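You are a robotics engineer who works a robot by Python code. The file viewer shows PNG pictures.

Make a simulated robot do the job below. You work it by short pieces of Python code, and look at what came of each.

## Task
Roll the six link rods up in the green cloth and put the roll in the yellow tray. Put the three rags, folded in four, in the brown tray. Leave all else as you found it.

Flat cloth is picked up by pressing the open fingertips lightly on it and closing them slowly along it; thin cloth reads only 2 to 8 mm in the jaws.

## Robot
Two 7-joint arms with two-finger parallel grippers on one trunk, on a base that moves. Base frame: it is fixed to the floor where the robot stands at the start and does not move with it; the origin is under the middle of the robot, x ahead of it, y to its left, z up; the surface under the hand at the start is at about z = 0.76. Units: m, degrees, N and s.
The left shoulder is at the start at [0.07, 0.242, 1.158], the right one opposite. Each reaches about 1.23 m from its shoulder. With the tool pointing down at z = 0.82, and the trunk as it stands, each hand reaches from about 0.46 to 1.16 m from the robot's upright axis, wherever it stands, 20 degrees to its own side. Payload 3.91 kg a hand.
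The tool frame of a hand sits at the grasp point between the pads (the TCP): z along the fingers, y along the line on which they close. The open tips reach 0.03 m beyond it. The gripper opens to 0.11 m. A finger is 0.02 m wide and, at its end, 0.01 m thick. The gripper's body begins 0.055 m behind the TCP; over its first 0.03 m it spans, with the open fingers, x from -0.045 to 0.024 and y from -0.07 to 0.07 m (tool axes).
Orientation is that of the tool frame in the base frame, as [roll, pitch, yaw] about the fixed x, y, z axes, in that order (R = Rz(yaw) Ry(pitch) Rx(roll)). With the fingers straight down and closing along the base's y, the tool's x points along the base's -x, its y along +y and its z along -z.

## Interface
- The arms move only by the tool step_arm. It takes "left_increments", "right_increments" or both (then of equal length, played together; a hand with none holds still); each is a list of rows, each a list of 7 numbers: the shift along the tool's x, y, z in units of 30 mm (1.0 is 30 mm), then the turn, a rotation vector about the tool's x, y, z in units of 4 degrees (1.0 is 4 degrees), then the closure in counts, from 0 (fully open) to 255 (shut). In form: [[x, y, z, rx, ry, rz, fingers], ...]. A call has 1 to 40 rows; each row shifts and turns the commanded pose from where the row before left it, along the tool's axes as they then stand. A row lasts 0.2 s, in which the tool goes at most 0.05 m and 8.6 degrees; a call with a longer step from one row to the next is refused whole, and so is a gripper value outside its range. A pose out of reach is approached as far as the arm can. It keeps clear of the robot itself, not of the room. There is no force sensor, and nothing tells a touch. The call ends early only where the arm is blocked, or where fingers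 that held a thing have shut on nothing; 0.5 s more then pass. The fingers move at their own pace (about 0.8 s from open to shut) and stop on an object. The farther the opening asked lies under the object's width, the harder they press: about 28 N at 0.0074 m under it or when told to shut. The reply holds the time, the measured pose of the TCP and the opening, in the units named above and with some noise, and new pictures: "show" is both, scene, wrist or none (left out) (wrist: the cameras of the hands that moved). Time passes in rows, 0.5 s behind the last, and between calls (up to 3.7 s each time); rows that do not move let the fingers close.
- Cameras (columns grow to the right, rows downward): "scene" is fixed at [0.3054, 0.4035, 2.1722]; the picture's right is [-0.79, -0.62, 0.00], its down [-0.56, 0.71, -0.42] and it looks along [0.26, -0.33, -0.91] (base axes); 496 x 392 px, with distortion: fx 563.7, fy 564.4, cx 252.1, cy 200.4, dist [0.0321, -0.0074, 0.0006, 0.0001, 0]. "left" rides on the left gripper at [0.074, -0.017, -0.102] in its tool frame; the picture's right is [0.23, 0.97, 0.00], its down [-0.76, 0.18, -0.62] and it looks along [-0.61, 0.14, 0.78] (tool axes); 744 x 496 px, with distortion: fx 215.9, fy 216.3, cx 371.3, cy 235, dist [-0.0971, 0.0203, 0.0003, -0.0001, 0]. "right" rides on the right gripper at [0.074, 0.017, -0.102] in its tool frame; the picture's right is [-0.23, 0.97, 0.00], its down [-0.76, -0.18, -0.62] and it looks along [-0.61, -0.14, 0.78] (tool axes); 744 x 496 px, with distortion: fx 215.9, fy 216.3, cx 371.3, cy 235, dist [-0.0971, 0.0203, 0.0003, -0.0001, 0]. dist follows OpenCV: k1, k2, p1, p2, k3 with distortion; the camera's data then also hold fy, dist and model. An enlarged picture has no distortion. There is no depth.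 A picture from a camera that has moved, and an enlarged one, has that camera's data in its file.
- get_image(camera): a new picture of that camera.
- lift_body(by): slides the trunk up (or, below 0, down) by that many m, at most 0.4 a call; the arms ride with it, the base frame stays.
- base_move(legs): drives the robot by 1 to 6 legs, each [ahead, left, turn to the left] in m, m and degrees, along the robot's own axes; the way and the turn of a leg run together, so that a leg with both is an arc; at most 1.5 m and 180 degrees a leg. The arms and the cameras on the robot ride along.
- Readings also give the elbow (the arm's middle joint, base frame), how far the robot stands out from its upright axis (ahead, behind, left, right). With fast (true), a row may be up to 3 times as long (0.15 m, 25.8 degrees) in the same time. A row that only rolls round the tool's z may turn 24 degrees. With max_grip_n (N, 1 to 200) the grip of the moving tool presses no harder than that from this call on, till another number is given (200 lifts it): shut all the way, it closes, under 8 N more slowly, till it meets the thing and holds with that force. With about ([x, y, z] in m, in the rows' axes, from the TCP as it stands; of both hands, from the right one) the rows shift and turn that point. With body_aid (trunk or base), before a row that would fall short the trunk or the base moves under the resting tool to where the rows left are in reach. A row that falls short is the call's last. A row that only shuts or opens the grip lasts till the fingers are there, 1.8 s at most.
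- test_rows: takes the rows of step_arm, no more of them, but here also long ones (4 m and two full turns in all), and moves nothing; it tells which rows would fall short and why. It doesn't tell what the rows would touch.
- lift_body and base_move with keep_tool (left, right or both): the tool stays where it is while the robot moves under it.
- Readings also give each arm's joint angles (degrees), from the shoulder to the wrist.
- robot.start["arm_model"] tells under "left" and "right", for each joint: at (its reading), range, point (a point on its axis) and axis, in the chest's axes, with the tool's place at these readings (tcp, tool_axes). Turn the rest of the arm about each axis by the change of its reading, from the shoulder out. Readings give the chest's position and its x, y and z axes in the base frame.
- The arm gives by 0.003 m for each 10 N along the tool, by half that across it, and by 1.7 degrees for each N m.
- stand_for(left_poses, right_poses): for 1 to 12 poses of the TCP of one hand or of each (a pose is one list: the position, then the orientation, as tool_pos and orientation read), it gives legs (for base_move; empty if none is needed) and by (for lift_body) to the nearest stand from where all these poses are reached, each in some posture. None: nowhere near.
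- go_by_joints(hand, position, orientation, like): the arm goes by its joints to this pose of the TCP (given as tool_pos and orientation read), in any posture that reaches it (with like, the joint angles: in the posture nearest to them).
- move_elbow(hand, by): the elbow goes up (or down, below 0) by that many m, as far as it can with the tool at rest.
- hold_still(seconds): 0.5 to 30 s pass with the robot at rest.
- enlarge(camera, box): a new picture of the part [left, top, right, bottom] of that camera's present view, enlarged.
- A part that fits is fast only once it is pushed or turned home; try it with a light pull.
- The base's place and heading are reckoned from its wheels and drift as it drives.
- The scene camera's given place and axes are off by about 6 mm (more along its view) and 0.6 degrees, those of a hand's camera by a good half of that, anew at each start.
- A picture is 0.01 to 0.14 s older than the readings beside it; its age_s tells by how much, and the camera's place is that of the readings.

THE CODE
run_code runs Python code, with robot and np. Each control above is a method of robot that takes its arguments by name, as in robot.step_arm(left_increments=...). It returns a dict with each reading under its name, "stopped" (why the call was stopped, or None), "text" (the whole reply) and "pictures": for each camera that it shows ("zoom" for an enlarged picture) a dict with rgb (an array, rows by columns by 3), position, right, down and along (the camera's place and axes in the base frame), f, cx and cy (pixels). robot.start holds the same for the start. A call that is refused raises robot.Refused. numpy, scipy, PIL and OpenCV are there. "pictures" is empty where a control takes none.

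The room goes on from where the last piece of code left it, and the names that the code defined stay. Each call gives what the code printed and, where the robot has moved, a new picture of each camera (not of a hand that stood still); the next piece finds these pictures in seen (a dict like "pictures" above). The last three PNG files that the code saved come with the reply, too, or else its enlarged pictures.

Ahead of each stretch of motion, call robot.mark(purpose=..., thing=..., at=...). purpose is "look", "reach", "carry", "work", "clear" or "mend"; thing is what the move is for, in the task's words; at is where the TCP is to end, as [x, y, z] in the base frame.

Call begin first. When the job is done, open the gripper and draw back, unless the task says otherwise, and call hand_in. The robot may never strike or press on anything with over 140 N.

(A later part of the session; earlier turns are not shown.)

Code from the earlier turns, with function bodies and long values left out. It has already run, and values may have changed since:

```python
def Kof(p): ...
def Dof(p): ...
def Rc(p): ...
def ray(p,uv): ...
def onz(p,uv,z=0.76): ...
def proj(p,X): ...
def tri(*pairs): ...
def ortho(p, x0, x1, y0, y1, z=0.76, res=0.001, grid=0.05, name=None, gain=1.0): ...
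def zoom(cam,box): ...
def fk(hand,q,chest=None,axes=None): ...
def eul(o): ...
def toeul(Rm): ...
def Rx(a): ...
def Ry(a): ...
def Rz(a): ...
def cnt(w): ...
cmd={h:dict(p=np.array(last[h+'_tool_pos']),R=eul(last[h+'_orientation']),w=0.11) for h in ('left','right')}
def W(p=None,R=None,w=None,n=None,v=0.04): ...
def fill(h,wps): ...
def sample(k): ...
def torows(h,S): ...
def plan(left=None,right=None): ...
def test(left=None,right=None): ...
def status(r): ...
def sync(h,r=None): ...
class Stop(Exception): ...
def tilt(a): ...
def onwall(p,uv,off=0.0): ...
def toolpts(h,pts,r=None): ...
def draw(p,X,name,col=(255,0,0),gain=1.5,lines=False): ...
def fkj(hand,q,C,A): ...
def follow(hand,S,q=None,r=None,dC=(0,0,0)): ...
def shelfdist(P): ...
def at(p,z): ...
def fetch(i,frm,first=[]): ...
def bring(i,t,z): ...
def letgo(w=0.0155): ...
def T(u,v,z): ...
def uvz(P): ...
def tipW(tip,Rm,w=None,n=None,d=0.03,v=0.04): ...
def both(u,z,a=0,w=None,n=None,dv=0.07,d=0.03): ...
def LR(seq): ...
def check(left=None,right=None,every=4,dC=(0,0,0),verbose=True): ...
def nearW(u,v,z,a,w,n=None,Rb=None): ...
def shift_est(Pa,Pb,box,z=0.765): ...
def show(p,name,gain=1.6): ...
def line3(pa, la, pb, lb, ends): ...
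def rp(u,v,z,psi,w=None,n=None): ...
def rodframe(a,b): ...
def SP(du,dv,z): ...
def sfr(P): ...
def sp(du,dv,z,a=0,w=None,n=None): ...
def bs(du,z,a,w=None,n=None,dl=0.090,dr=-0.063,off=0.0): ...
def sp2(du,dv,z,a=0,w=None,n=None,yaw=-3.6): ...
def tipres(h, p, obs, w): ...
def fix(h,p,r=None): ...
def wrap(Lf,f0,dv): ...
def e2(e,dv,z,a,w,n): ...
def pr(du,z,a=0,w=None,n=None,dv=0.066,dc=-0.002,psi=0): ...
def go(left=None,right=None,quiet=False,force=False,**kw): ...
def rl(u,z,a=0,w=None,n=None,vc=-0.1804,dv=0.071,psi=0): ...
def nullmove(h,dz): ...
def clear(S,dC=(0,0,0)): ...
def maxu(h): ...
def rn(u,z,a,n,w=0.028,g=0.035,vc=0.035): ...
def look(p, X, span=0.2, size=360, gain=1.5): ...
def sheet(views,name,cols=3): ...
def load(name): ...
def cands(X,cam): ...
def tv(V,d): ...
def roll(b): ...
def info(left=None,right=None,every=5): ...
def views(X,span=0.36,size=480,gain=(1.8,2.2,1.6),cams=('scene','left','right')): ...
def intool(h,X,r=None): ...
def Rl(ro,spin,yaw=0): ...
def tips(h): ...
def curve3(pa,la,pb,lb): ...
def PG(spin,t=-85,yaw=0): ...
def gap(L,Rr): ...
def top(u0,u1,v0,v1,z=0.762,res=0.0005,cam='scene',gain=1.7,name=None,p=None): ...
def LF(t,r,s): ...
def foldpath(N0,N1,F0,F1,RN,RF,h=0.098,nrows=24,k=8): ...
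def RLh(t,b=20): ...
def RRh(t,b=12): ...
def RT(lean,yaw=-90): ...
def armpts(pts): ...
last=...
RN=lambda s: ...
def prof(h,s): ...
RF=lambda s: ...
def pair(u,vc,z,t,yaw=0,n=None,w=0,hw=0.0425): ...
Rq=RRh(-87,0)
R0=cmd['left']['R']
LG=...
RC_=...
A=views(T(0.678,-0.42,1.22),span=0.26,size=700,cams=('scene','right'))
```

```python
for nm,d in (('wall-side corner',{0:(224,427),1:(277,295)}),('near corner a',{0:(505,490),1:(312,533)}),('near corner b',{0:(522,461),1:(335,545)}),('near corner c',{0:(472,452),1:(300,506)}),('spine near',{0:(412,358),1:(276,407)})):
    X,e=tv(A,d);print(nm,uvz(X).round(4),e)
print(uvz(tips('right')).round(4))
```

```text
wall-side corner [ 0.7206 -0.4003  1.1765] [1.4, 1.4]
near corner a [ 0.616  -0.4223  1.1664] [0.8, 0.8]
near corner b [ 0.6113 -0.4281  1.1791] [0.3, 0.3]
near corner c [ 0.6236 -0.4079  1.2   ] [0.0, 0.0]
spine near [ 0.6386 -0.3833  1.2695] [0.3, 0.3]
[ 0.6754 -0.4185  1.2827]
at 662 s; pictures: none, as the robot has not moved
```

```python
RL_=[tipW(T(0.686,-0.436,1.262),RT(21),0,n=3),tipW(T(0.686,-0.406,1.249),RT(24),0,n=3),tipW(T(0.686,-0.374,1.220),RT(28),0,n=3),tipW(T(0.686,-0.348,1.190),RT(34),0,n=3),tipW(T(0.686,-0.338,1.178),RT(38),0,n=2)]
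robot.mark(purpose='carry',thing='blue rag',at=RL_[-1]['p'].tolist())
test(None,RL_);go(None,RL_)
A=views(T(0.678,-0.37,1.18),span=0.26,size=700,cams=('scene','right'));sheet(A,'v.png',cols=2)
top(0.56,0.79,-0.50,-0.14,z=1.162,name='t.png')
```

```text
14 rows: every row is in reach
clearance (shelf,wall,table,ik) {'right': [0.012, 0.04, 0.442, 0.0]}
left [0.4188, -0.0037, 0.9122] err mm [-1.8  0.6  1.8] deg 0.5 w 0.0496 elbow [0.256, 0.557, 1.148] q [39.4, 39.6, -87.2, 121.4, 19.4, -60.6, -1.5]
right [0.7003, -0.2767, 1.204] err mm [-2.5  4.   2.4] deg 0.4 w 0.0034 elbow [0.415, -0.555, 1.514] q [95.2, 38.7, -110.7, 100.3, 70.1, -104.4, 58.2]
t 665.7 stopped None chest [-0.0834, -0.0007, 1.486]
at 666 s; pictures: scene, right, v.png, t.png
```

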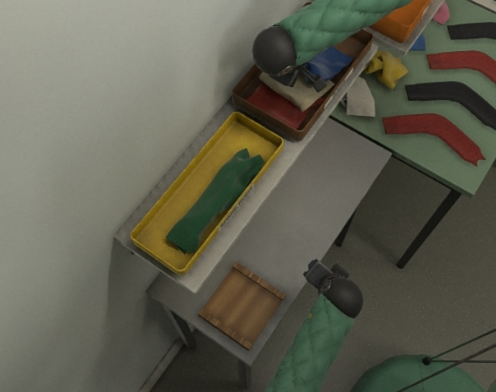

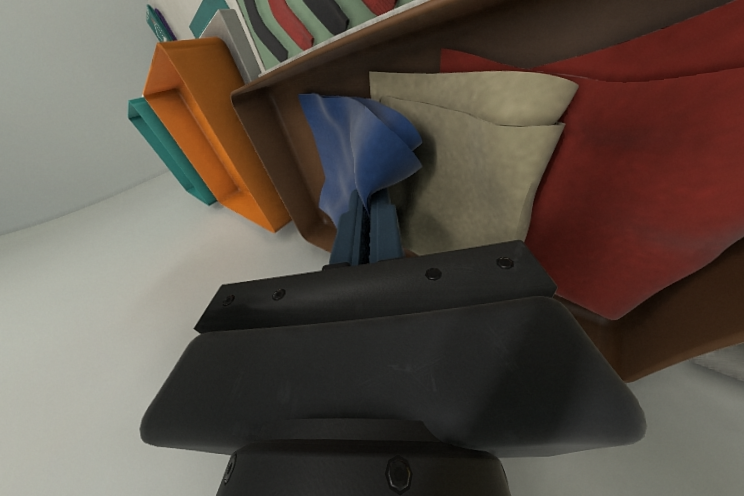

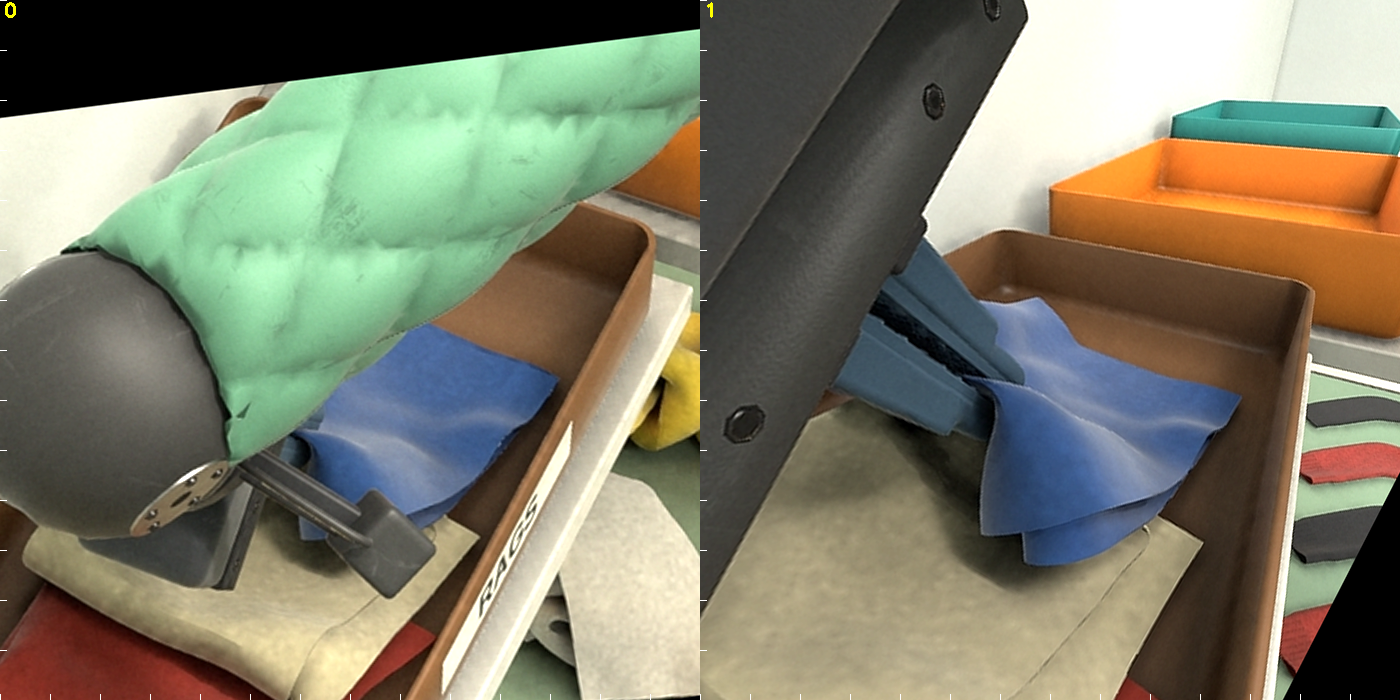

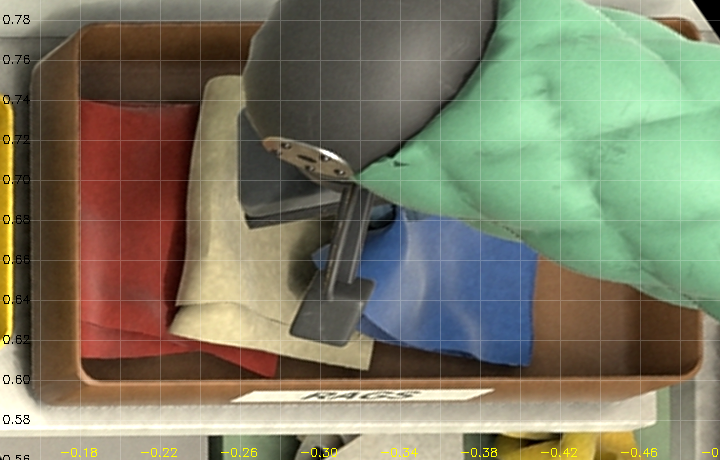

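```python
nn=T(0,-np.cos(np.radians(38)),np.sin(np.radians(38)))
RW=[tipW(T(0.686,-0.338,1.178)+0.009*nn,RT(38),0.022,n=3),tipW(T(0.686,-0.312,1.203),RT(40),0.024,n=3),tipW(T(0.672,-0.29,1.245),RT(38,-85),0.03,n=2),tipW(T(0.55,-0.29,1.26),RT(36,-55),0.05,n=5),tipW(T(0.44,-0.335,1.19),RT(36,-25),0.08,n=5)]
robot.mark(purpose='clear',thing='blue rag',at=RW[-1]['p'].tolist())
test(None,RW);go(None,RW)
A=views(T(0.678,-0.31,1.17),span=0.36,size=800,gain=(1.6,2.0,1.5),cams=('scene','right'));sheet(A,'v.png',cols=2)
top(0.56,0.79,-0.50,-0.14,z=1.162,name='t.png',gain=1.5,res=0.0004)
```

```text
18 rows: right hand would fall short: row 18 (row 18: joint 4 at its end (1 is at the shoulder); short by 0.026 m and 5.0 degrees; the last pose is in reach with the trunk moved by -0.3 m; with body_aid the robot looks for a place from which the rows are in reach)
clearance (shelf,wall,table,ik) {'right': [0.015, 0.04, 0.443, 0.024]}
left [0.4185, -0.005, 0.9122] err mm [-2.1 -0.7  1.8] deg 0.5 w 0.0496 elbow [0.256, 0.557, 1.149] q [39.4, 39.5, -87.2, 121.0, 19.6, -60.2, -1.7]
right [0.4558, -0.2894, 1.2312] err mm [14.2 14.  16.9] deg 4.3 w 0.0796 elbow [0.255, -0.7, 1.555] q [107.4, 60.6, -125.8, 145.0, 43.3, -86.4, 26.5]
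t 670.3 stopped None chest [-0.0868, -0.0027, 1.4877]
at 670 s; pictures: scene, right, v.png, t.png
```

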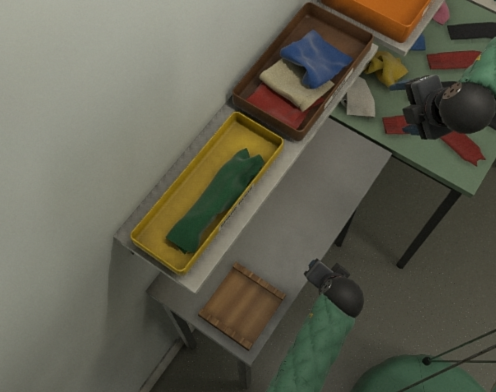

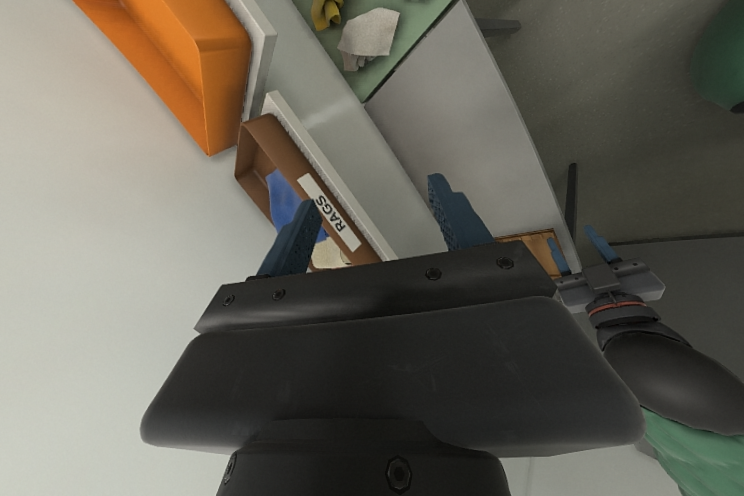

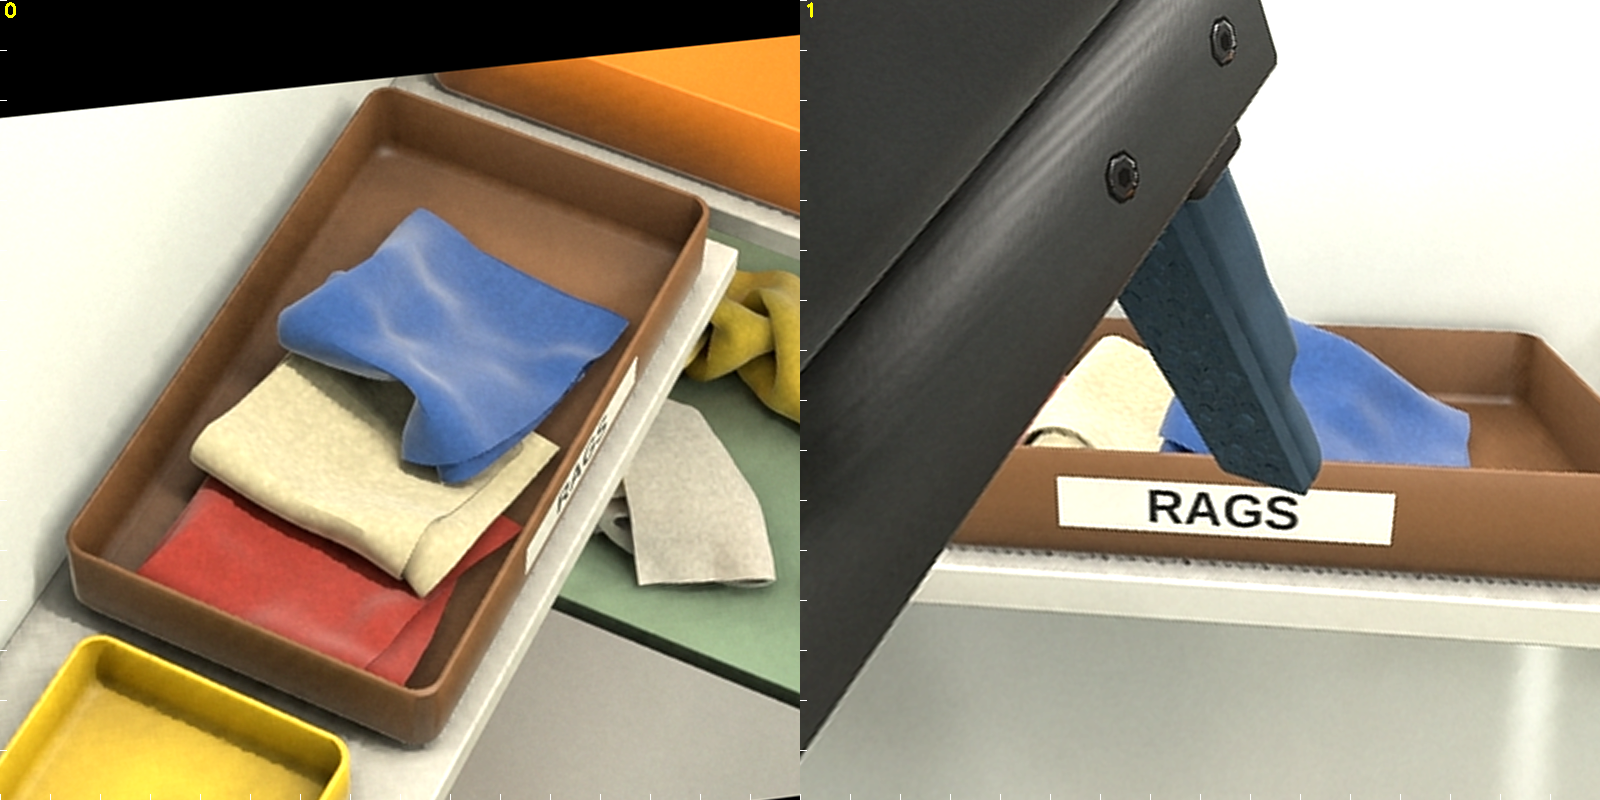

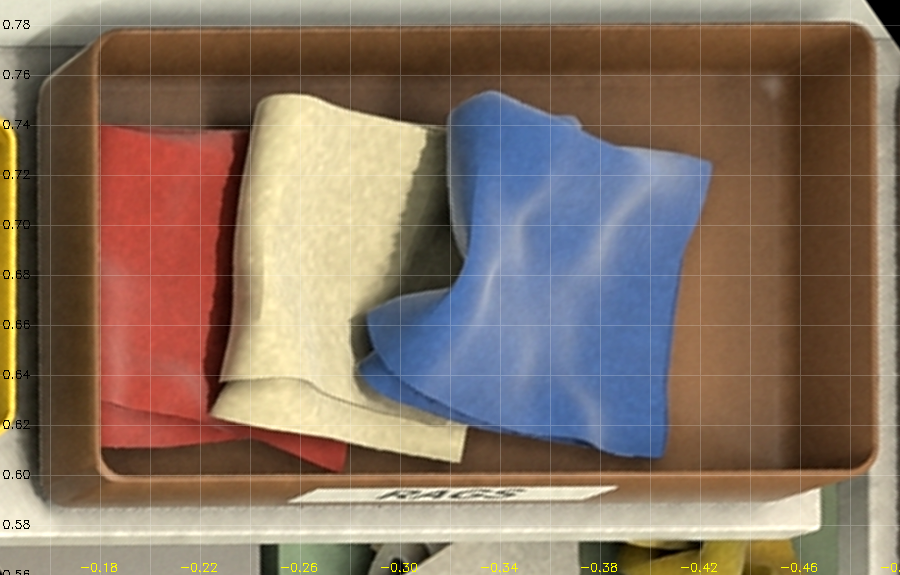

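```python
sync('right')
A=views(T(0.68,-0.34,1.18),span=0.20,size=900,gain=(1.7,2.0,1.5),cams=('scene','right'));sheet(A,'v.png',cols=2)
print([uvz(a['position']).round(3) for a in A])
```

```text
[array([0.327, 0.386, 2.172]), array([ 0.337, -0.342,  1.304])]
at 670 s; pictures: v.png
```

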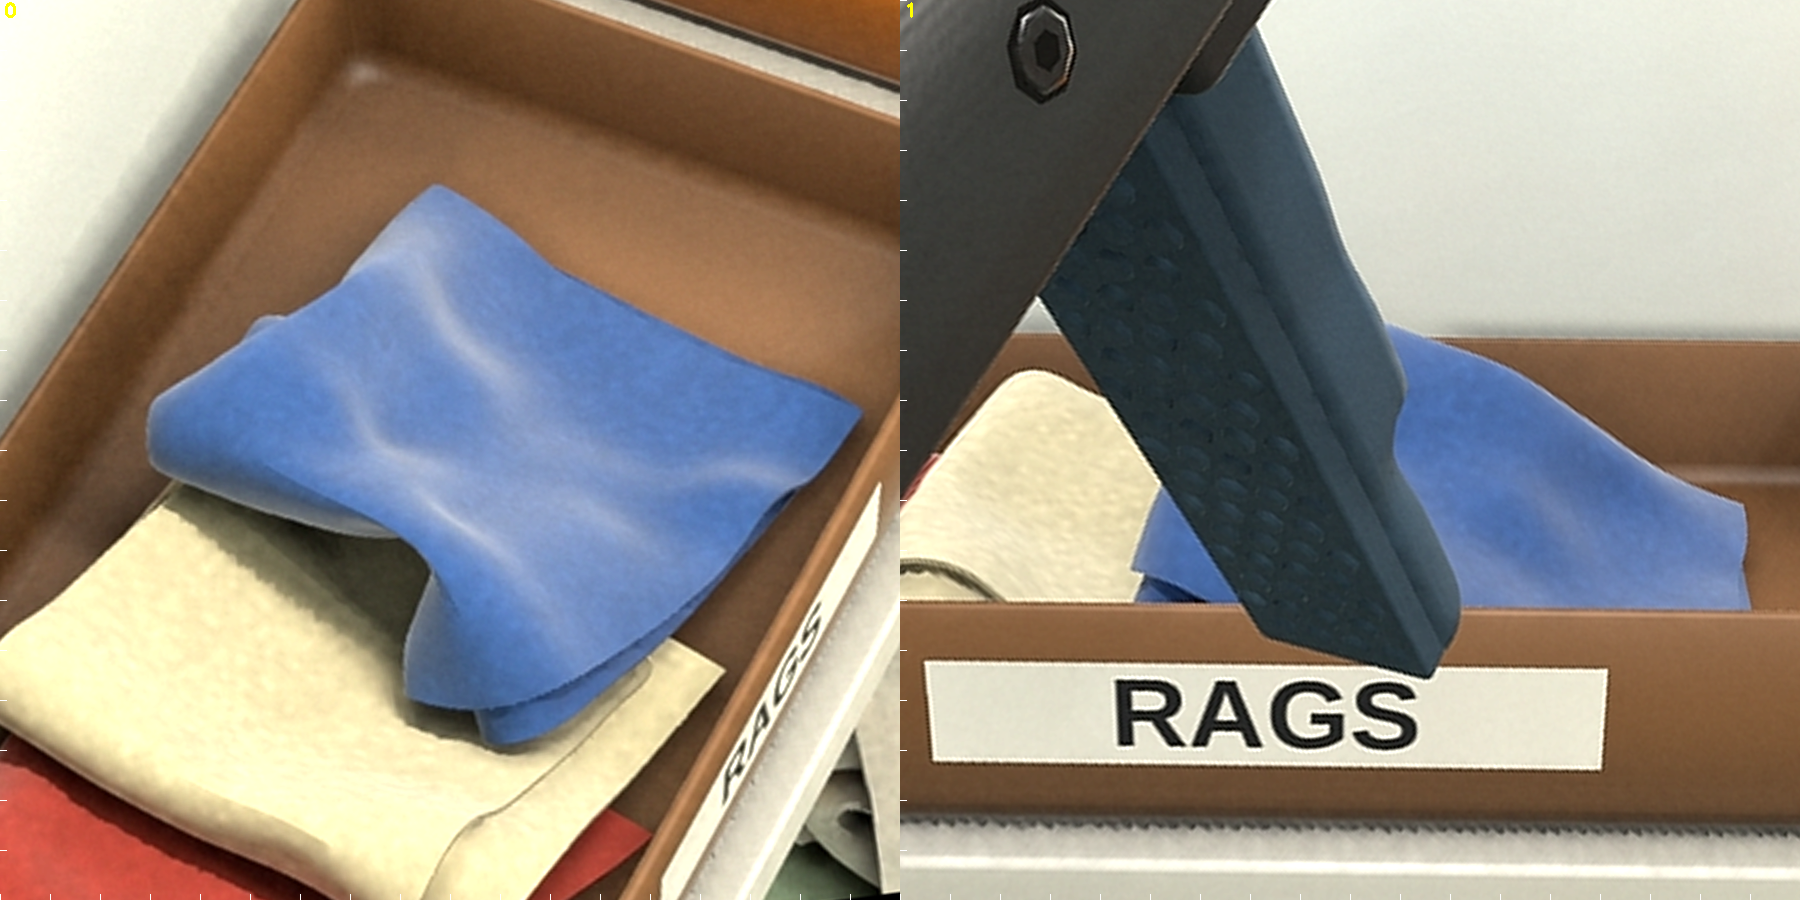

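```python
for lean,yaw in ((45,-90),(52,-90),(58,-90),(55,-80)):
    RP=[tipW(T(0.55,-0.27,1.265),RT(40,-58),0.07,n=5),tipW(T(0.66,-0.245,1.255),RT(lean-4,yaw+6),0.06,n=5),tipW(T(0.695,-0.252,1.228),RT(lean,yaw),0.055,n=2),tipW(T(0.695,-0.32,1.19),RT(lean,yaw),0.04,n=3)]
    print(lean,yaw);info(None,RP,every=20);test(None,RP)
```

```text
45 -90
right rows 15 clear [0.011, 0.03, 0.441, 0.0]
   0 [ 0.458 -0.299  1.249] el [ 0.26 -0.69  1.57] wr [ 0.36 -0.23  1.4 ] q [ 107.   56. -123.  142.   49.  -90.   32.] e 0.000
   14 [ 0.695 -0.299  1.211] el [ 0.42 -0.53  1.54] wr [ 0.7  -0.16  1.35] q [  98.   32. -117.   96.   72. -106.   59.] e 0.000
15 rows: every row is in reach
52 -90
right rows 15 clear [0.0, 0.03, 0.427, 0.0]
   0 [ 0.458 -0.3    1.249] el [ 0.26 -0.69  1.57] wr [ 0.36 -0.23  1.4 ] q [ 107.   56. -123.  142.   49.  -90.   32.] e 0.000
   14 [ 0.695 -0.296  1.208] el [ 0.43 -0.51  1.54] wr [ 0.7  -0.15  1.33] q [  98.   30. -120.   95.   70. -110.   60.] e 0.000
15 rows: every row is in reach
58 -90
right rows 15 clear [0.0, 0.03, 0.416, 0.0]
   0 [ 0.458 -0.3    1.249] el [ 0.26 -0.69  1.57] wr [ 0.36 -0.23  1.4 ] q [ 107.   56. -123.  142.   49.  -90.   32.] e 0.000
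   14 [ 0.695 -0.295  1.206] el [ 0.44 -0.48  1.56] wr [ 0.7  -0.13  1.31] q [ 101.   26. -127.   94.   72. -110.   62.] e 0.000
15 rows: every row is in reach
55 -80
right rows 15 clear [0.0, 0.04, 0.421, 0.0]
   0 [ 0.458 -0.3    1.249] el [ 0.26 -0.69  1.57] wr [ 0.36 -0.23  1.4 ] q [ 107.   56. -123.  142.   49.  -90.   32.] e 0.000
   14 [ 0.691 -0.296  1.207] el [ 0.43 -0.52  1.55] wr [ 0.66 -0.14  1.32] q [  99.   30. -122.   99.   63. -108.   55.] e 0.000
15 rows: every row is in reach
at 670 s; pictures: scene
```

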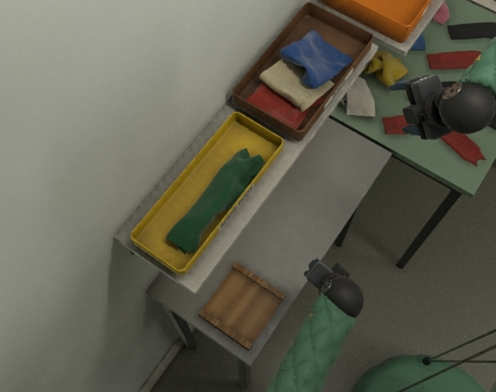

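```python
RP=[tipW(T(0.55,-0.27,1.265),RT(40,-58),0.07,n=5),tipW(T(0.66,-0.248,1.258),RT(46,-84),0.055,n=5),tipW(T(0.695,-0.255,1.236),RT(50,-90),0.05,n=2)]
robot.mark(purpose='mend',thing='blue rag',at=RP[-1]['p'].tolist())
go(None,RP)
A=views(T(0.69,-0.33,1.18),span=0.18,size=900,gain=(1.7,2.0,2.2),cams=('scene','right'));sheet(A,'v.png',cols=2)
```

```text
clearance (shelf,wall,table,ik) {'right': [0.047, 0.031, 0.477, 0.0]}
left [0.4188, -0.0029, 0.9122] err mm [-1.8  1.4  1.8] deg 0.4 w 0.0496 elbow [0.255, 0.557, 1.149] q [39.3, 39.6, -87.2, 121.2, 19.3, -60.5, -1.5]
right [0.7072, -0.1919, 1.2538] err mm [ 0.3  1.  -1.5] deg 0.2 w 0.0496 elbow [0.464, -0.432, 1.614] q [106.6, 23.6, -124.5, 96.5, 81.2, -106.5, 64.2]
t 674.2 stopped None chest [-0.0832, 0.0008, 1.4876]
at 674 s; pictures: scene, right, v.png
```

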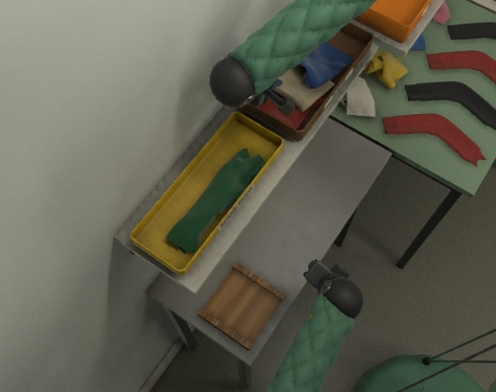

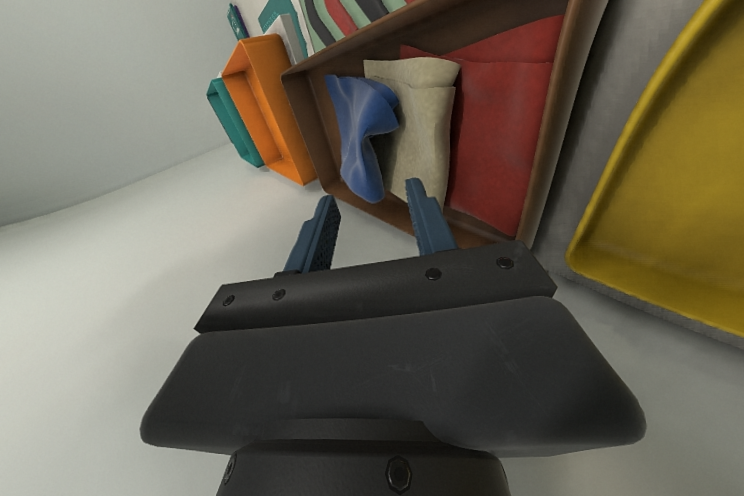

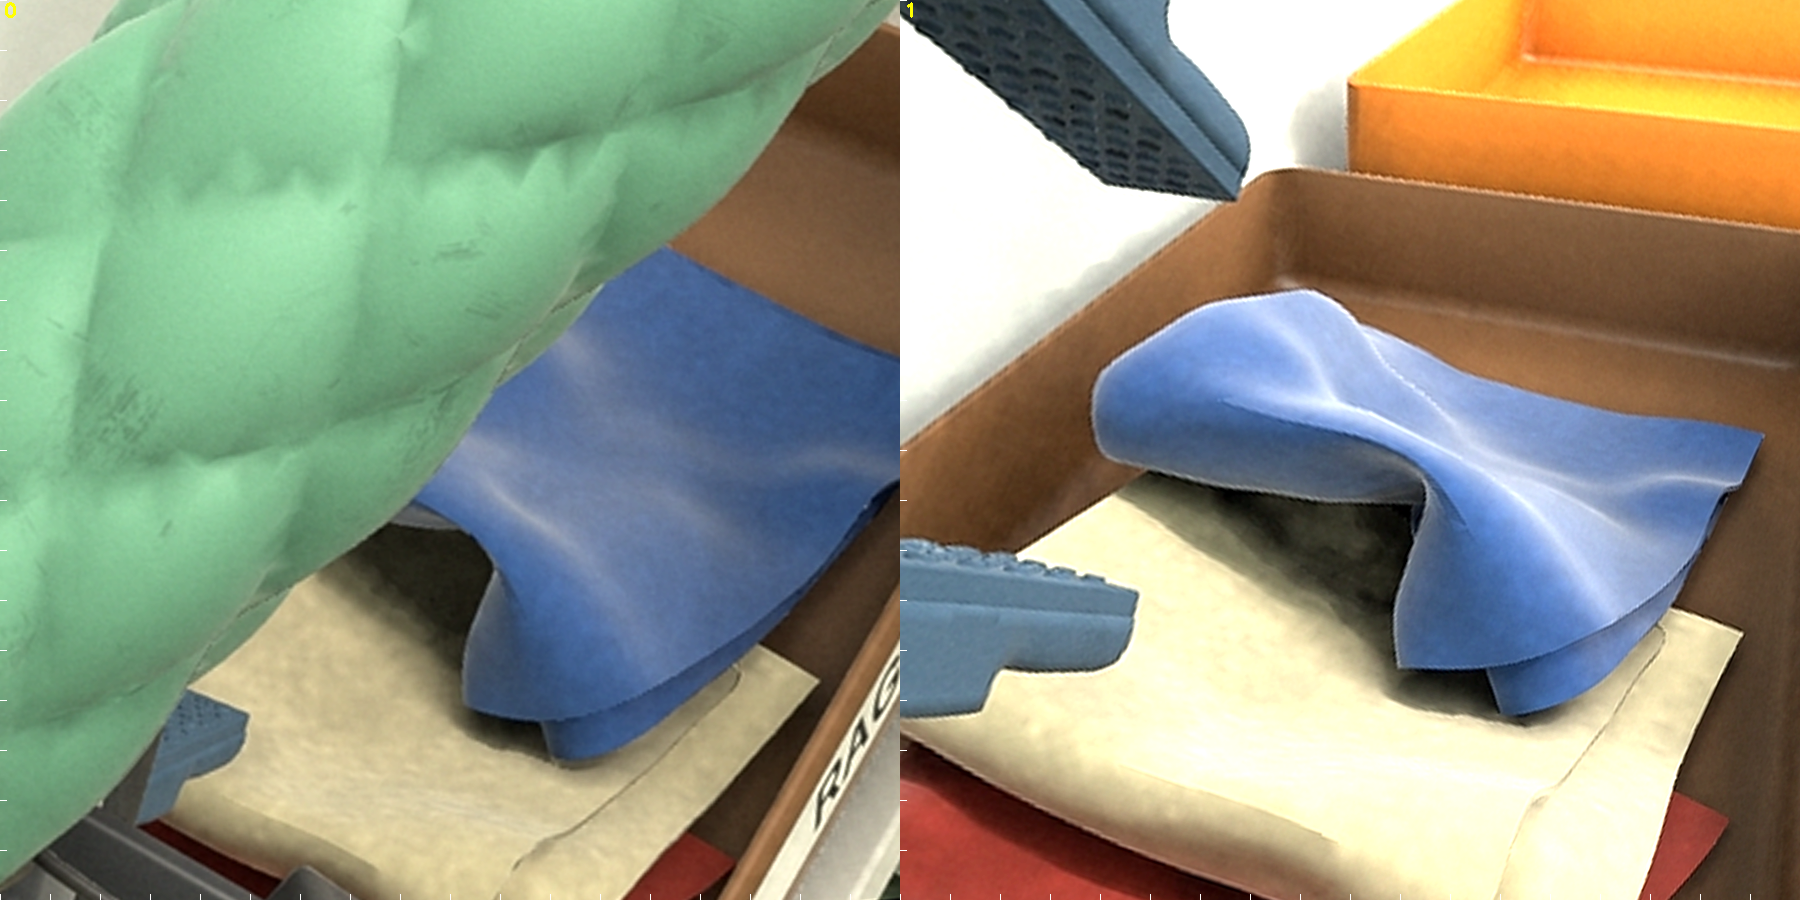

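```python
S0=views(T(0.68,-0.34,1.18),span=0.20,size=900,gain=(1.7,2.0,1.5),cams=('scene',))[0]
B=[S0,A[1]]
for nm,d in (('spine wall corner',{0:(150,432),1:(194,415)}),('spine mid',{0:(418,545),1:(520,472)}),('near top corner',{0:(407,692),1:(498,667)}),('near lower corner',{0:(485,742),1:(603,714)}),('top far wall corner',{0:(437,185),1:(465,323)}),('far near corner',{0:(863,412),1:(863,434)}),('beige corner',{0:(725,671),1:(843,633)})):
    X,e=tv(B,d);print(nm,uvz(X).round(4),e)
for z in (1.157,1.165,1.175,1.185): print('bump',z,uvz(onz(S0,[(265,318)],z)).round(3))
C=views(T(0.70,-0.335,1.175),span=0.10,size=900,gain=(1.7,2.0,5.0),cams=('right',));sheet(C,'v.png',cols=1)
```

```text
spine wall corner [ 0.7372 -0.3099  1.1894] [1.6, 1.6]
spine mid [ 0.6671 -0.2988  1.1997] [0.6, 0.6]
near top corner [ 0.6629 -0.2813  1.1721] [1.2, 1.2]
near lower corner [ 0.6445 -0.2816  1.1661] [2.0, 2.0]
top far wall corner [ 0.7236 -0.4281  1.1571] [2.5, 2.5]
far near corner [ 0.6102 -0.4125  1.1519] [0.6, 0.6]
beige corner [ 0.6086 -0.3306  1.1538] [1.8, 1.8]
bump 1.157 [[ 0.744 -0.374  1.157]]
bump 1.165 [[ 0.741 -0.368  1.165]]
bump 1.175 [[ 0.737 -0.36   1.175]]
bump 1.185 [[ 0.732 -0.353  1.185]]
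at 674 s; pictures: v.png
```

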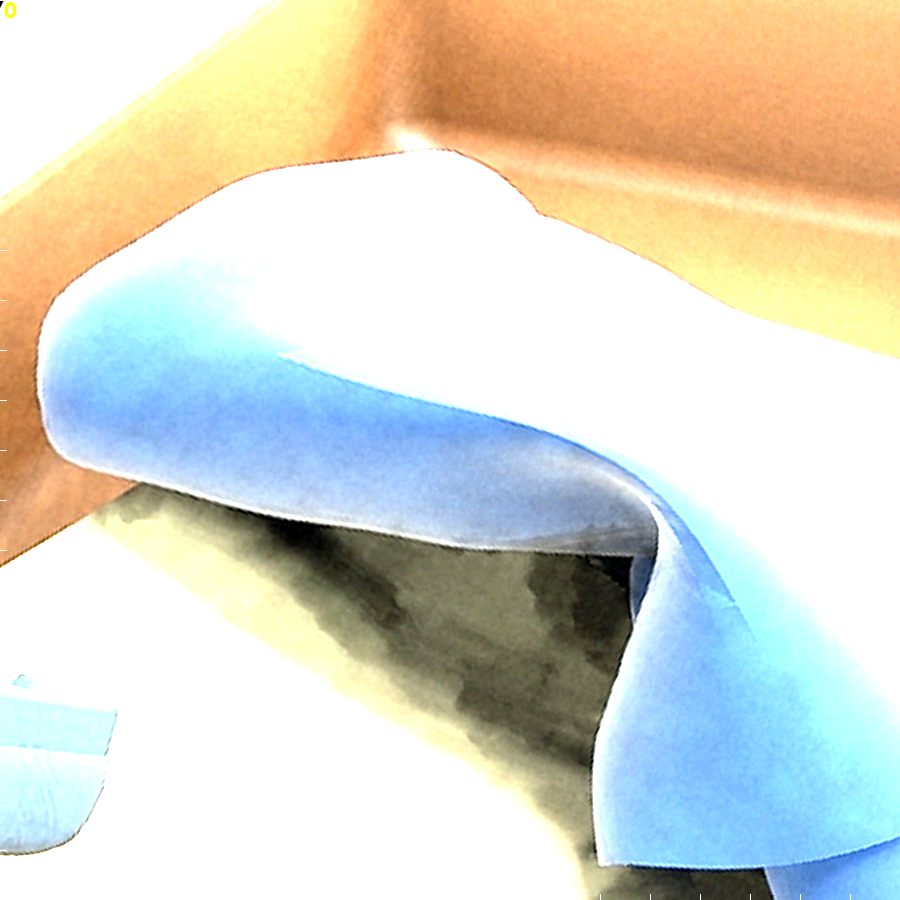

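```python
Rq=RT(52)
RG=[tipW(T(0.688,-0.288,1.207),Rq,0.046,n=2),tipW(T(0.688,-0.324,1.194),Rq,0.044,n=3),tipW(T(0.688,-0.326,1.193),Rq,0,n=3),W(n=2)]
RU=[tipW(T(0.686,-0.335,1.235),RT(50),0,n=3),tipW(T(0.682,-0.365,1.278),RT(48),0,n=3)]
info(None,RG+RU,every=3);test(None,RG+RU)
```

```text
right rows 16 clear [0.0, 0.036, 0.43, 0.0]
   0 [ 0.69  -0.249  1.237] el [ 0.45 -0.46  1.6 ] wr [ 0.69 -0.1   1.36] q [ 105.   24. -126.   96.   79. -106.   64.] e 0.000
   3 [ 0.688 -0.294  1.215] el [ 0.44 -0.49  1.59] wr [ 0.69 -0.14  1.33] q [ 105.   27. -129.   97.   76. -104.   63.] e 0.000
   6 [ 0.688 -0.302  1.212] el [ 0.43 -0.49  1.59] wr [ 0.69 -0.15  1.33] q [ 105.   27. -129.   97.   76. -103.   63.] e 0.000
   9 [ 0.688 -0.302  1.211] el [ 0.43 -0.49  1.59] wr [ 0.69 -0.15  1.33] q [ 105.   27. -129.   97.   76. -103.   63.] e 0.000
   12 [ 0.686 -0.312  1.254] el [ 0.42 -0.51  1.62] wr [ 0.69 -0.17  1.38] q [ 108.   30. -128.   99.   77. -104.   61.] e 0.000
   15 [ 0.682 -0.343  1.298] el [ 0.39 -0.54  1.64] wr [ 0.68 -0.2   1.43] q [ 112.   34. -127.  101.   78. -104.   57.] e 0.000
16 rows: every row is in reach
at 674 s; pictures: scene
```

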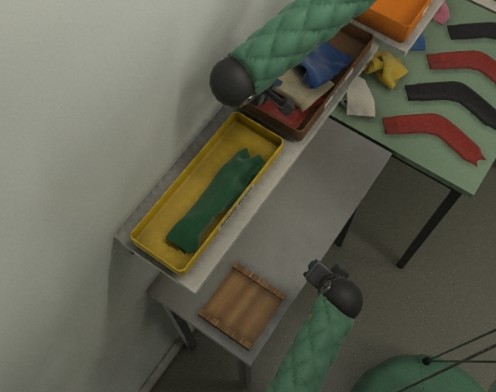

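```python
robot.mark(purpose='mend',thing='blue rag',at=RG[-2]['p'].tolist())
go(None,RG,force=True,max_grip_n=25)
A=views(T(0.685,-0.33,1.185),span=0.18,size=800,gain=(1.7,2.0,2.0),cams=('scene','right'));sheet(A,'v.png',cols=2)
```

```text
clearance (shelf,wall,table,ik) {'right': [0.0, 0.036, 0.43, 0.0]}
left [0.419, -0.0032, 0.9121] err mm [-1.6  1.1  1.7] deg 0.5 w 0.0496 elbow [0.255, 0.557, 1.149] q [39.3, 39.6, -87.2, 121.2, 19.3, -60.4, -1.6]
right [0.7036, -0.2632, 1.2095] err mm [-0.2  0.3 -2. ] deg 0.3 w 0.0036 elbow [0.452, -0.472, 1.596] q [105.3, 27.9, -128.8, 97.9, 76.0, -103.8, 63.4]
t 677.3 stopped None chest [-0.0831, 0.0002, 1.488]
at 677 s; pictures: scene, right, v.png
```

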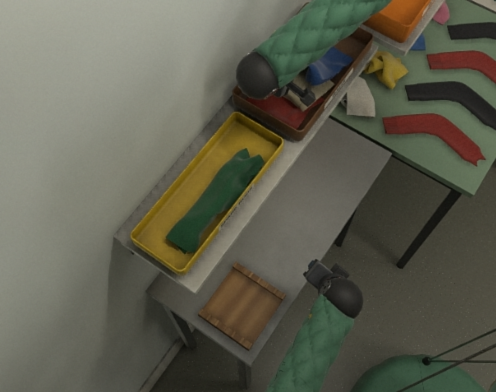

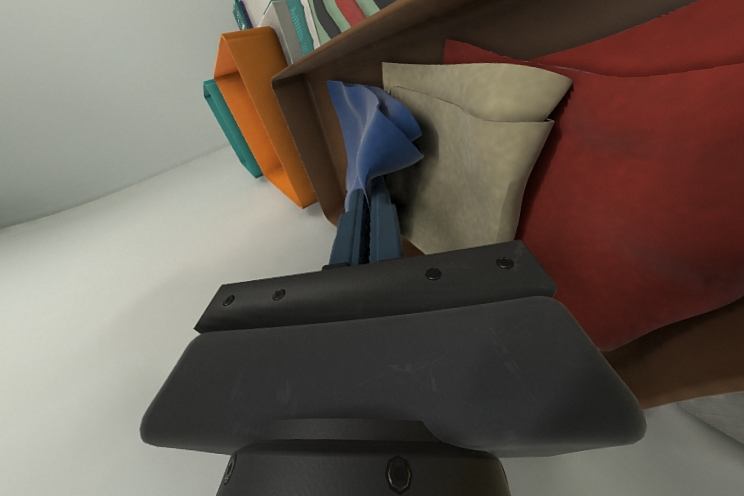

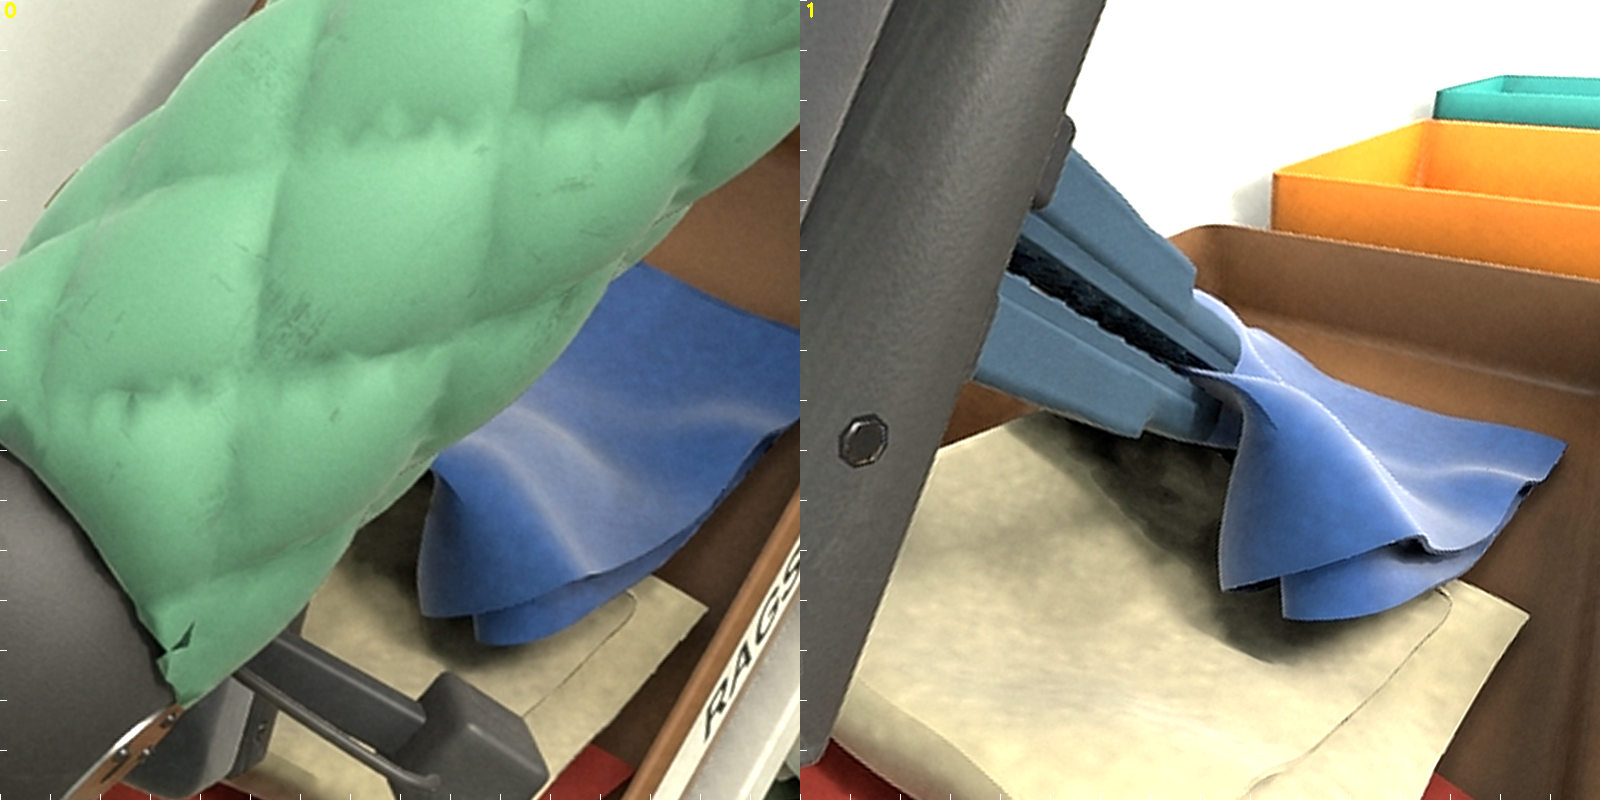

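```python
RU=[tipW(T(0.686,-0.340,1.238),RT(50),0,n=3),tipW(T(0.682,-0.385,1.285),RT(46),0,n=3)]
robot.mark(purpose='mend',thing='blue rag',at=RU[-1]['p'].tolist())
go(None,RU,force=True)
A=views(T(0.685,-0.40,1.22),span=0.22,size=800,gain=(1.7,2.0,2.0),cams=('scene','right'));sheet(A,'v.png',cols=2)
```

```text
clearance (shelf,wall,table,ik) {'right': [0.032, 0.039, 0.446, 0.0]}
left [0.4187, -0.004, 0.9122] err mm [-1.9  0.3  1.8] deg 0.5 w 0.0496 elbow [0.255, 0.557, 1.148] q [39.3, 39.6, -87.2, 121.3, 19.4, -60.5, -1.6]
right [0.7, -0.3242, 1.3052] err mm [-1.2  0.6 -0.6] deg 0.2 w 0.0036 elbow [0.394, -0.546, 1.643] q [113.0, 37.0, -126.4, 102.2, 77.7, -103.5, 55.8]
t 679.7 stopped None chest [-0.0841, -0.001, 1.4868]
at 680 s; pictures: scene, right, v.png
```

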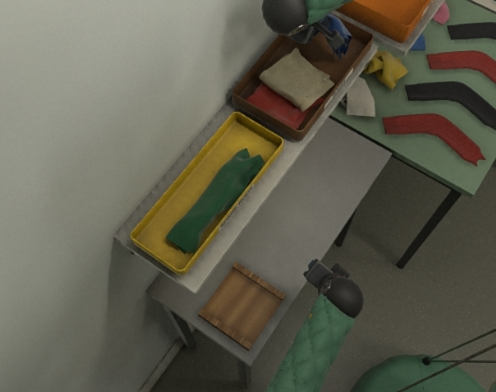

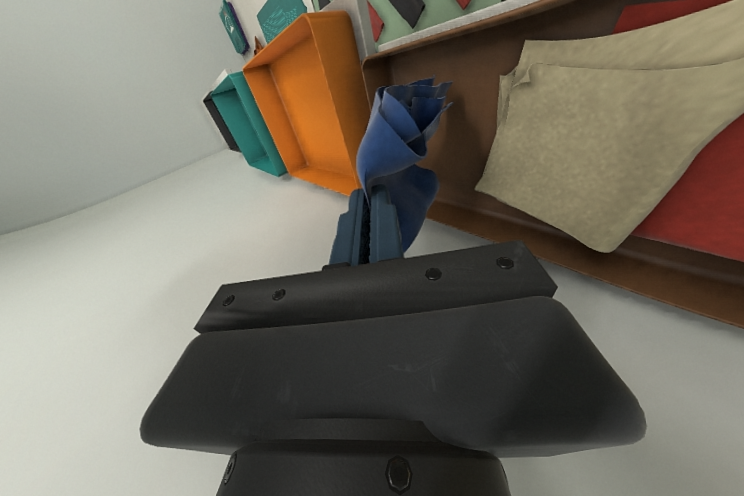

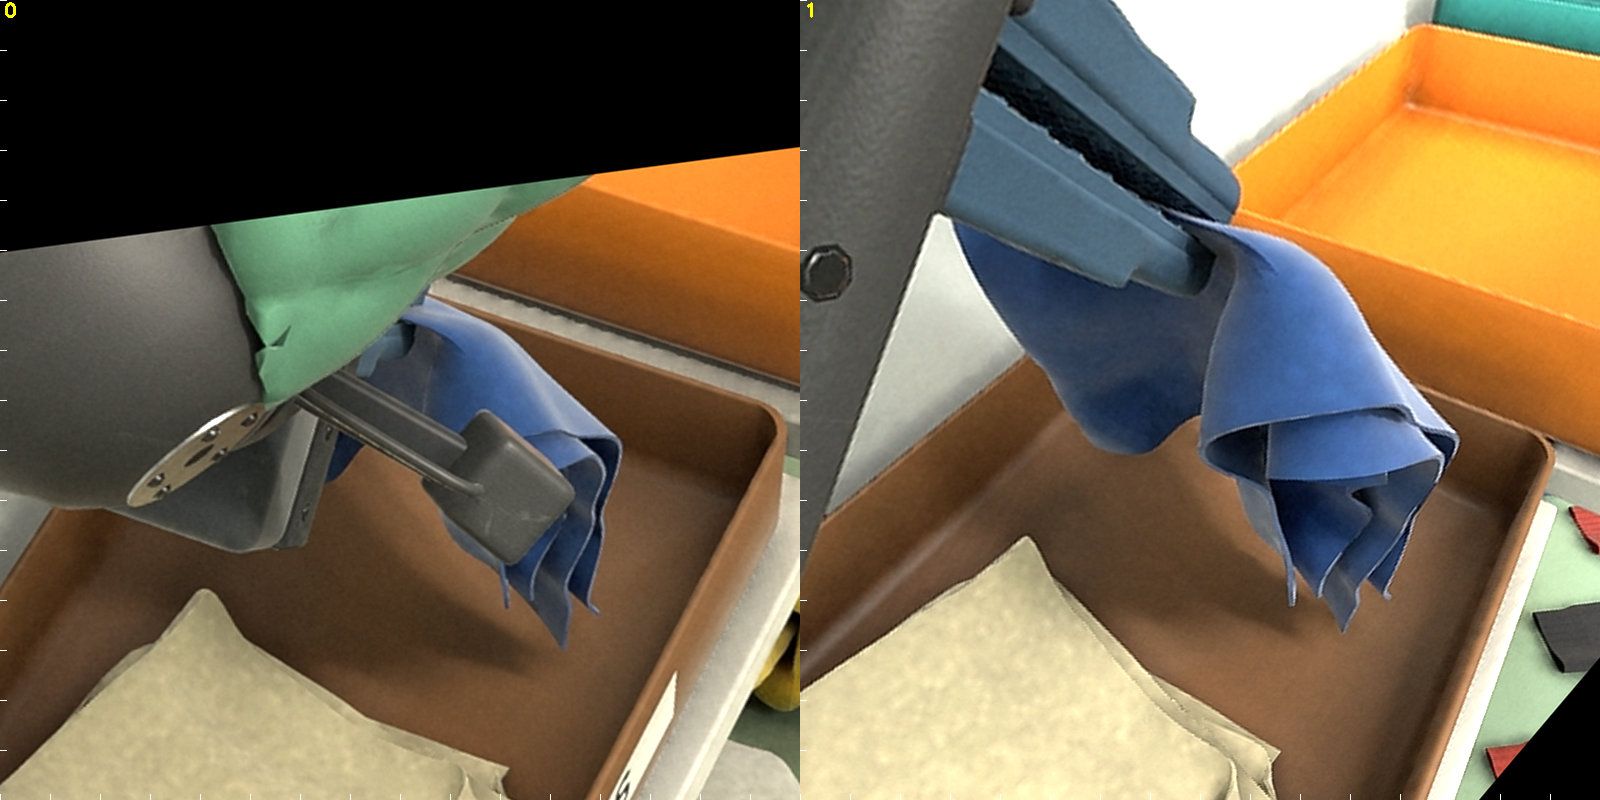

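```python
X,e=tv(A,{0:(333,481),1:(322,450)});print('wall corner',uvz(X).round(4),e)
for nm,d in (('c1',{0:(508,607),1:(493,603)}),('c2',{0:(535,597),1:(522,598)}),('c3',{0:(566,648),1:(543,630)}),('c4',{0:(598,612),1:(590,598)})):
    X,e=tv(A,d);print(nm,uvz(X).round(4),e)
C=views(T(0.71,-0.385,1.22),span=0.13,size=900,gain=(1.7,2.0,3.2),cams=('right',));sheet(C,'v.png',cols=1)
```

```text
wall corner [ 0.6941 -0.3751  1.2128] [3.3, 3.3]
c1 [ 0.6468 -0.391   1.16  ] [0.7, 0.7]
c2 [ 0.6392 -0.3931  1.1664] [1.1, 1.1]
c3 [ 0.6331 -0.404   1.1351] [1.5, 1.5]
c4 [ 0.6236 -0.4071  1.156 ] [4.0, 4.0]
at 680 s; pictures: v.png
```

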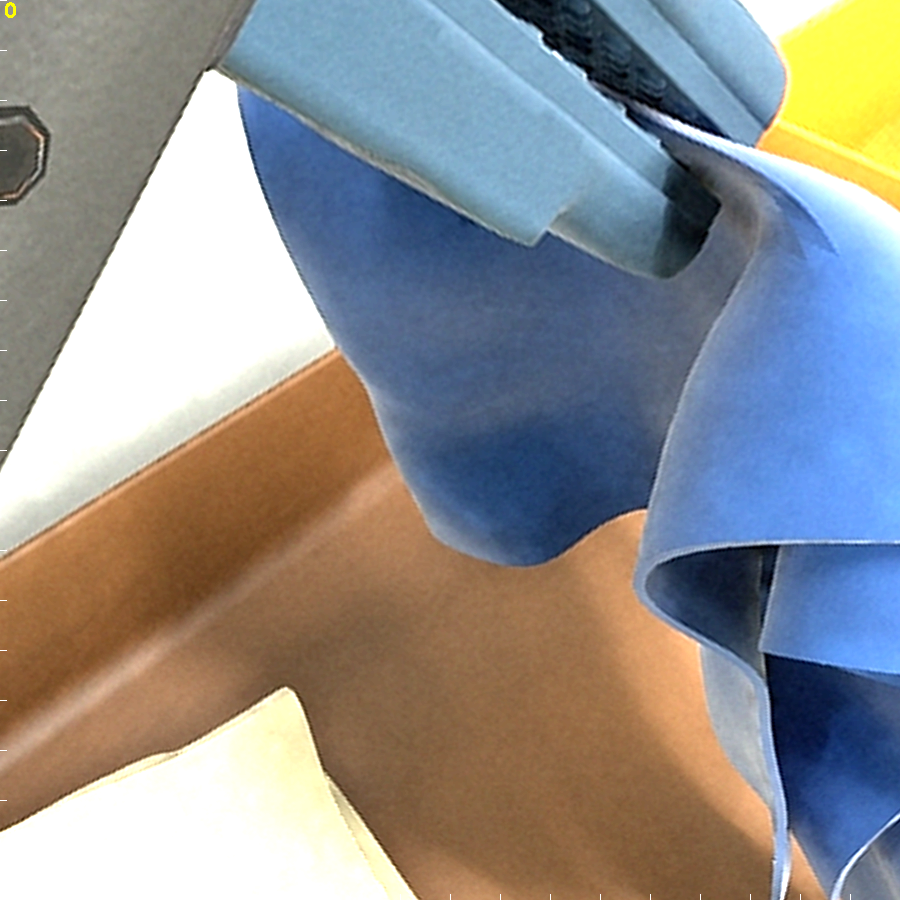

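```python
G=tips('right');print('tips',uvz(G).round(3),'cam',uvz(C[0]['position']).round(3))
for nm,p,uv in (('wall end',C[0],(440,540)),('wall end2',C[0],(530,565)),('spine wall',C[0],(238,90)),('c1',A[1],(493,603)),('c3',A[1],(543,630)),('c4',A[1],(590,598))):
    print(nm,[(uvz(X).round(3).tolist(),round(float(np.linalg.norm(X-G)),3)) for X in [onz(p,[uv],z)[0] for z in ((1.20,1.19,1.18,1.17,1.16) if nm!='spine wall' else (1.29,1.28,1.27,1.26))]])
```

```text
tips [ 0.681 -0.384  1.284] cam [ 0.609 -0.277  1.364]
wall end [([0.712, -0.384, 1.2], 0.09), ([0.718, -0.391, 1.19], 0.102), ([0.724, -0.397, 1.18], 0.114), ([0.73, -0.404, 1.17], 0.126), ([0.737, -0.411, 1.16], 0.139)]
wall end2 [([0.698, -0.39, 1.2], 0.086), ([0.704, -0.397, 1.19], 0.098), ([0.709, -0.404, 1.18], 0.11), ([0.714, -0.411, 1.17], 0.122), ([0.72, -0.418, 1.16], 0.135)]
spine wall [([0.712, -0.356, 1.29], 0.042), ([0.726, -0.366, 1.28], 0.048), ([0.739, -0.377, 1.27], 0.061), ([0.753, -0.388, 1.26], 0.077)]
c1 [([0.639, -0.369, 1.2], 0.095), ([0.641, -0.375, 1.19], 0.103), ([0.643, -0.38, 1.18], 0.111), ([0.644, -0.386, 1.17], 0.12), ([0.646, -0.391, 1.16], 0.129)]
c3 [([0.625, -0.369, 1.2], 0.102), ([0.627, -0.375, 1.19], 0.109), ([0.628, -0.38, 1.18], 0.117), ([0.629, -0.386, 1.17], 0.126), ([0.63, -0.391, 1.16], 0.135)]
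c4 [([0.619, -0.383, 1.2], 0.104), ([0.62, -0.389, 1.19], 0.112), ([0.62, -0.396, 1.18], 0.121), ([0.621, -0.402, 1.17], 0.13), ([0.622, -0.409, 1.16], 0.14)]
at 680 s; pictures: none, as the robot has not moved
```

```python
RL_=[tipW(T(0.678,-0.438,1.278),RT(50),0,n=3),tipW(T(0.678,-0.408,1.263),RT(50),0,n=3),tipW(T(0.678,-0.383,1.250),RT(50),0,n=3),tipW(T(0.679,-0.361,1.229),RT(50),0,n=3),tipW(T(0.683,-0.347,1.203),RT(49),0,n=3),tipW(T(0.694,-0.343,1.182),RT(47),0,n=3)]
r=test(None,RL_);assert 'every row' in r['text']
robot.mark(purpose='mend',thing='blue rag',at=RL_[-1]['p'].tolist())
go(None,RL_[:4],force=True)
A=views(T(0.685,-0.385,1.19),span=0.20,size=800,gain=(1.7,2.0,2.4),cams=('scene','right'));sheet(A,'v.png',cols=2)
```

```text
18 rows: every row is in reach
clearance (shelf,wall,table,ik) {'right': [0.04, 0.046, 0.47, 0.0]}
left [0.4192, -0.0035, 0.9122] err mm [-1.4  0.8  1.8] deg 0.6 w 0.0496 elbow [0.255, 0.557, 1.149] q [39.3, 39.6, -87.2, 121.2, 19.3, -60.5, -1.6]
right [0.6964, -0.2988, 1.2475] err mm [-0.4  0.8 -0.8] deg 0.4 w 0.0036 elbow [0.424, -0.513, 1.618] q [108.8, 32.8, -128.3, 101.2, 76.1, -103.6, 60.5]
t 682.8 stopped None chest [-0.083, -0.0002, 1.4877]
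at 683 s; pictures: scene, right, v.png
```

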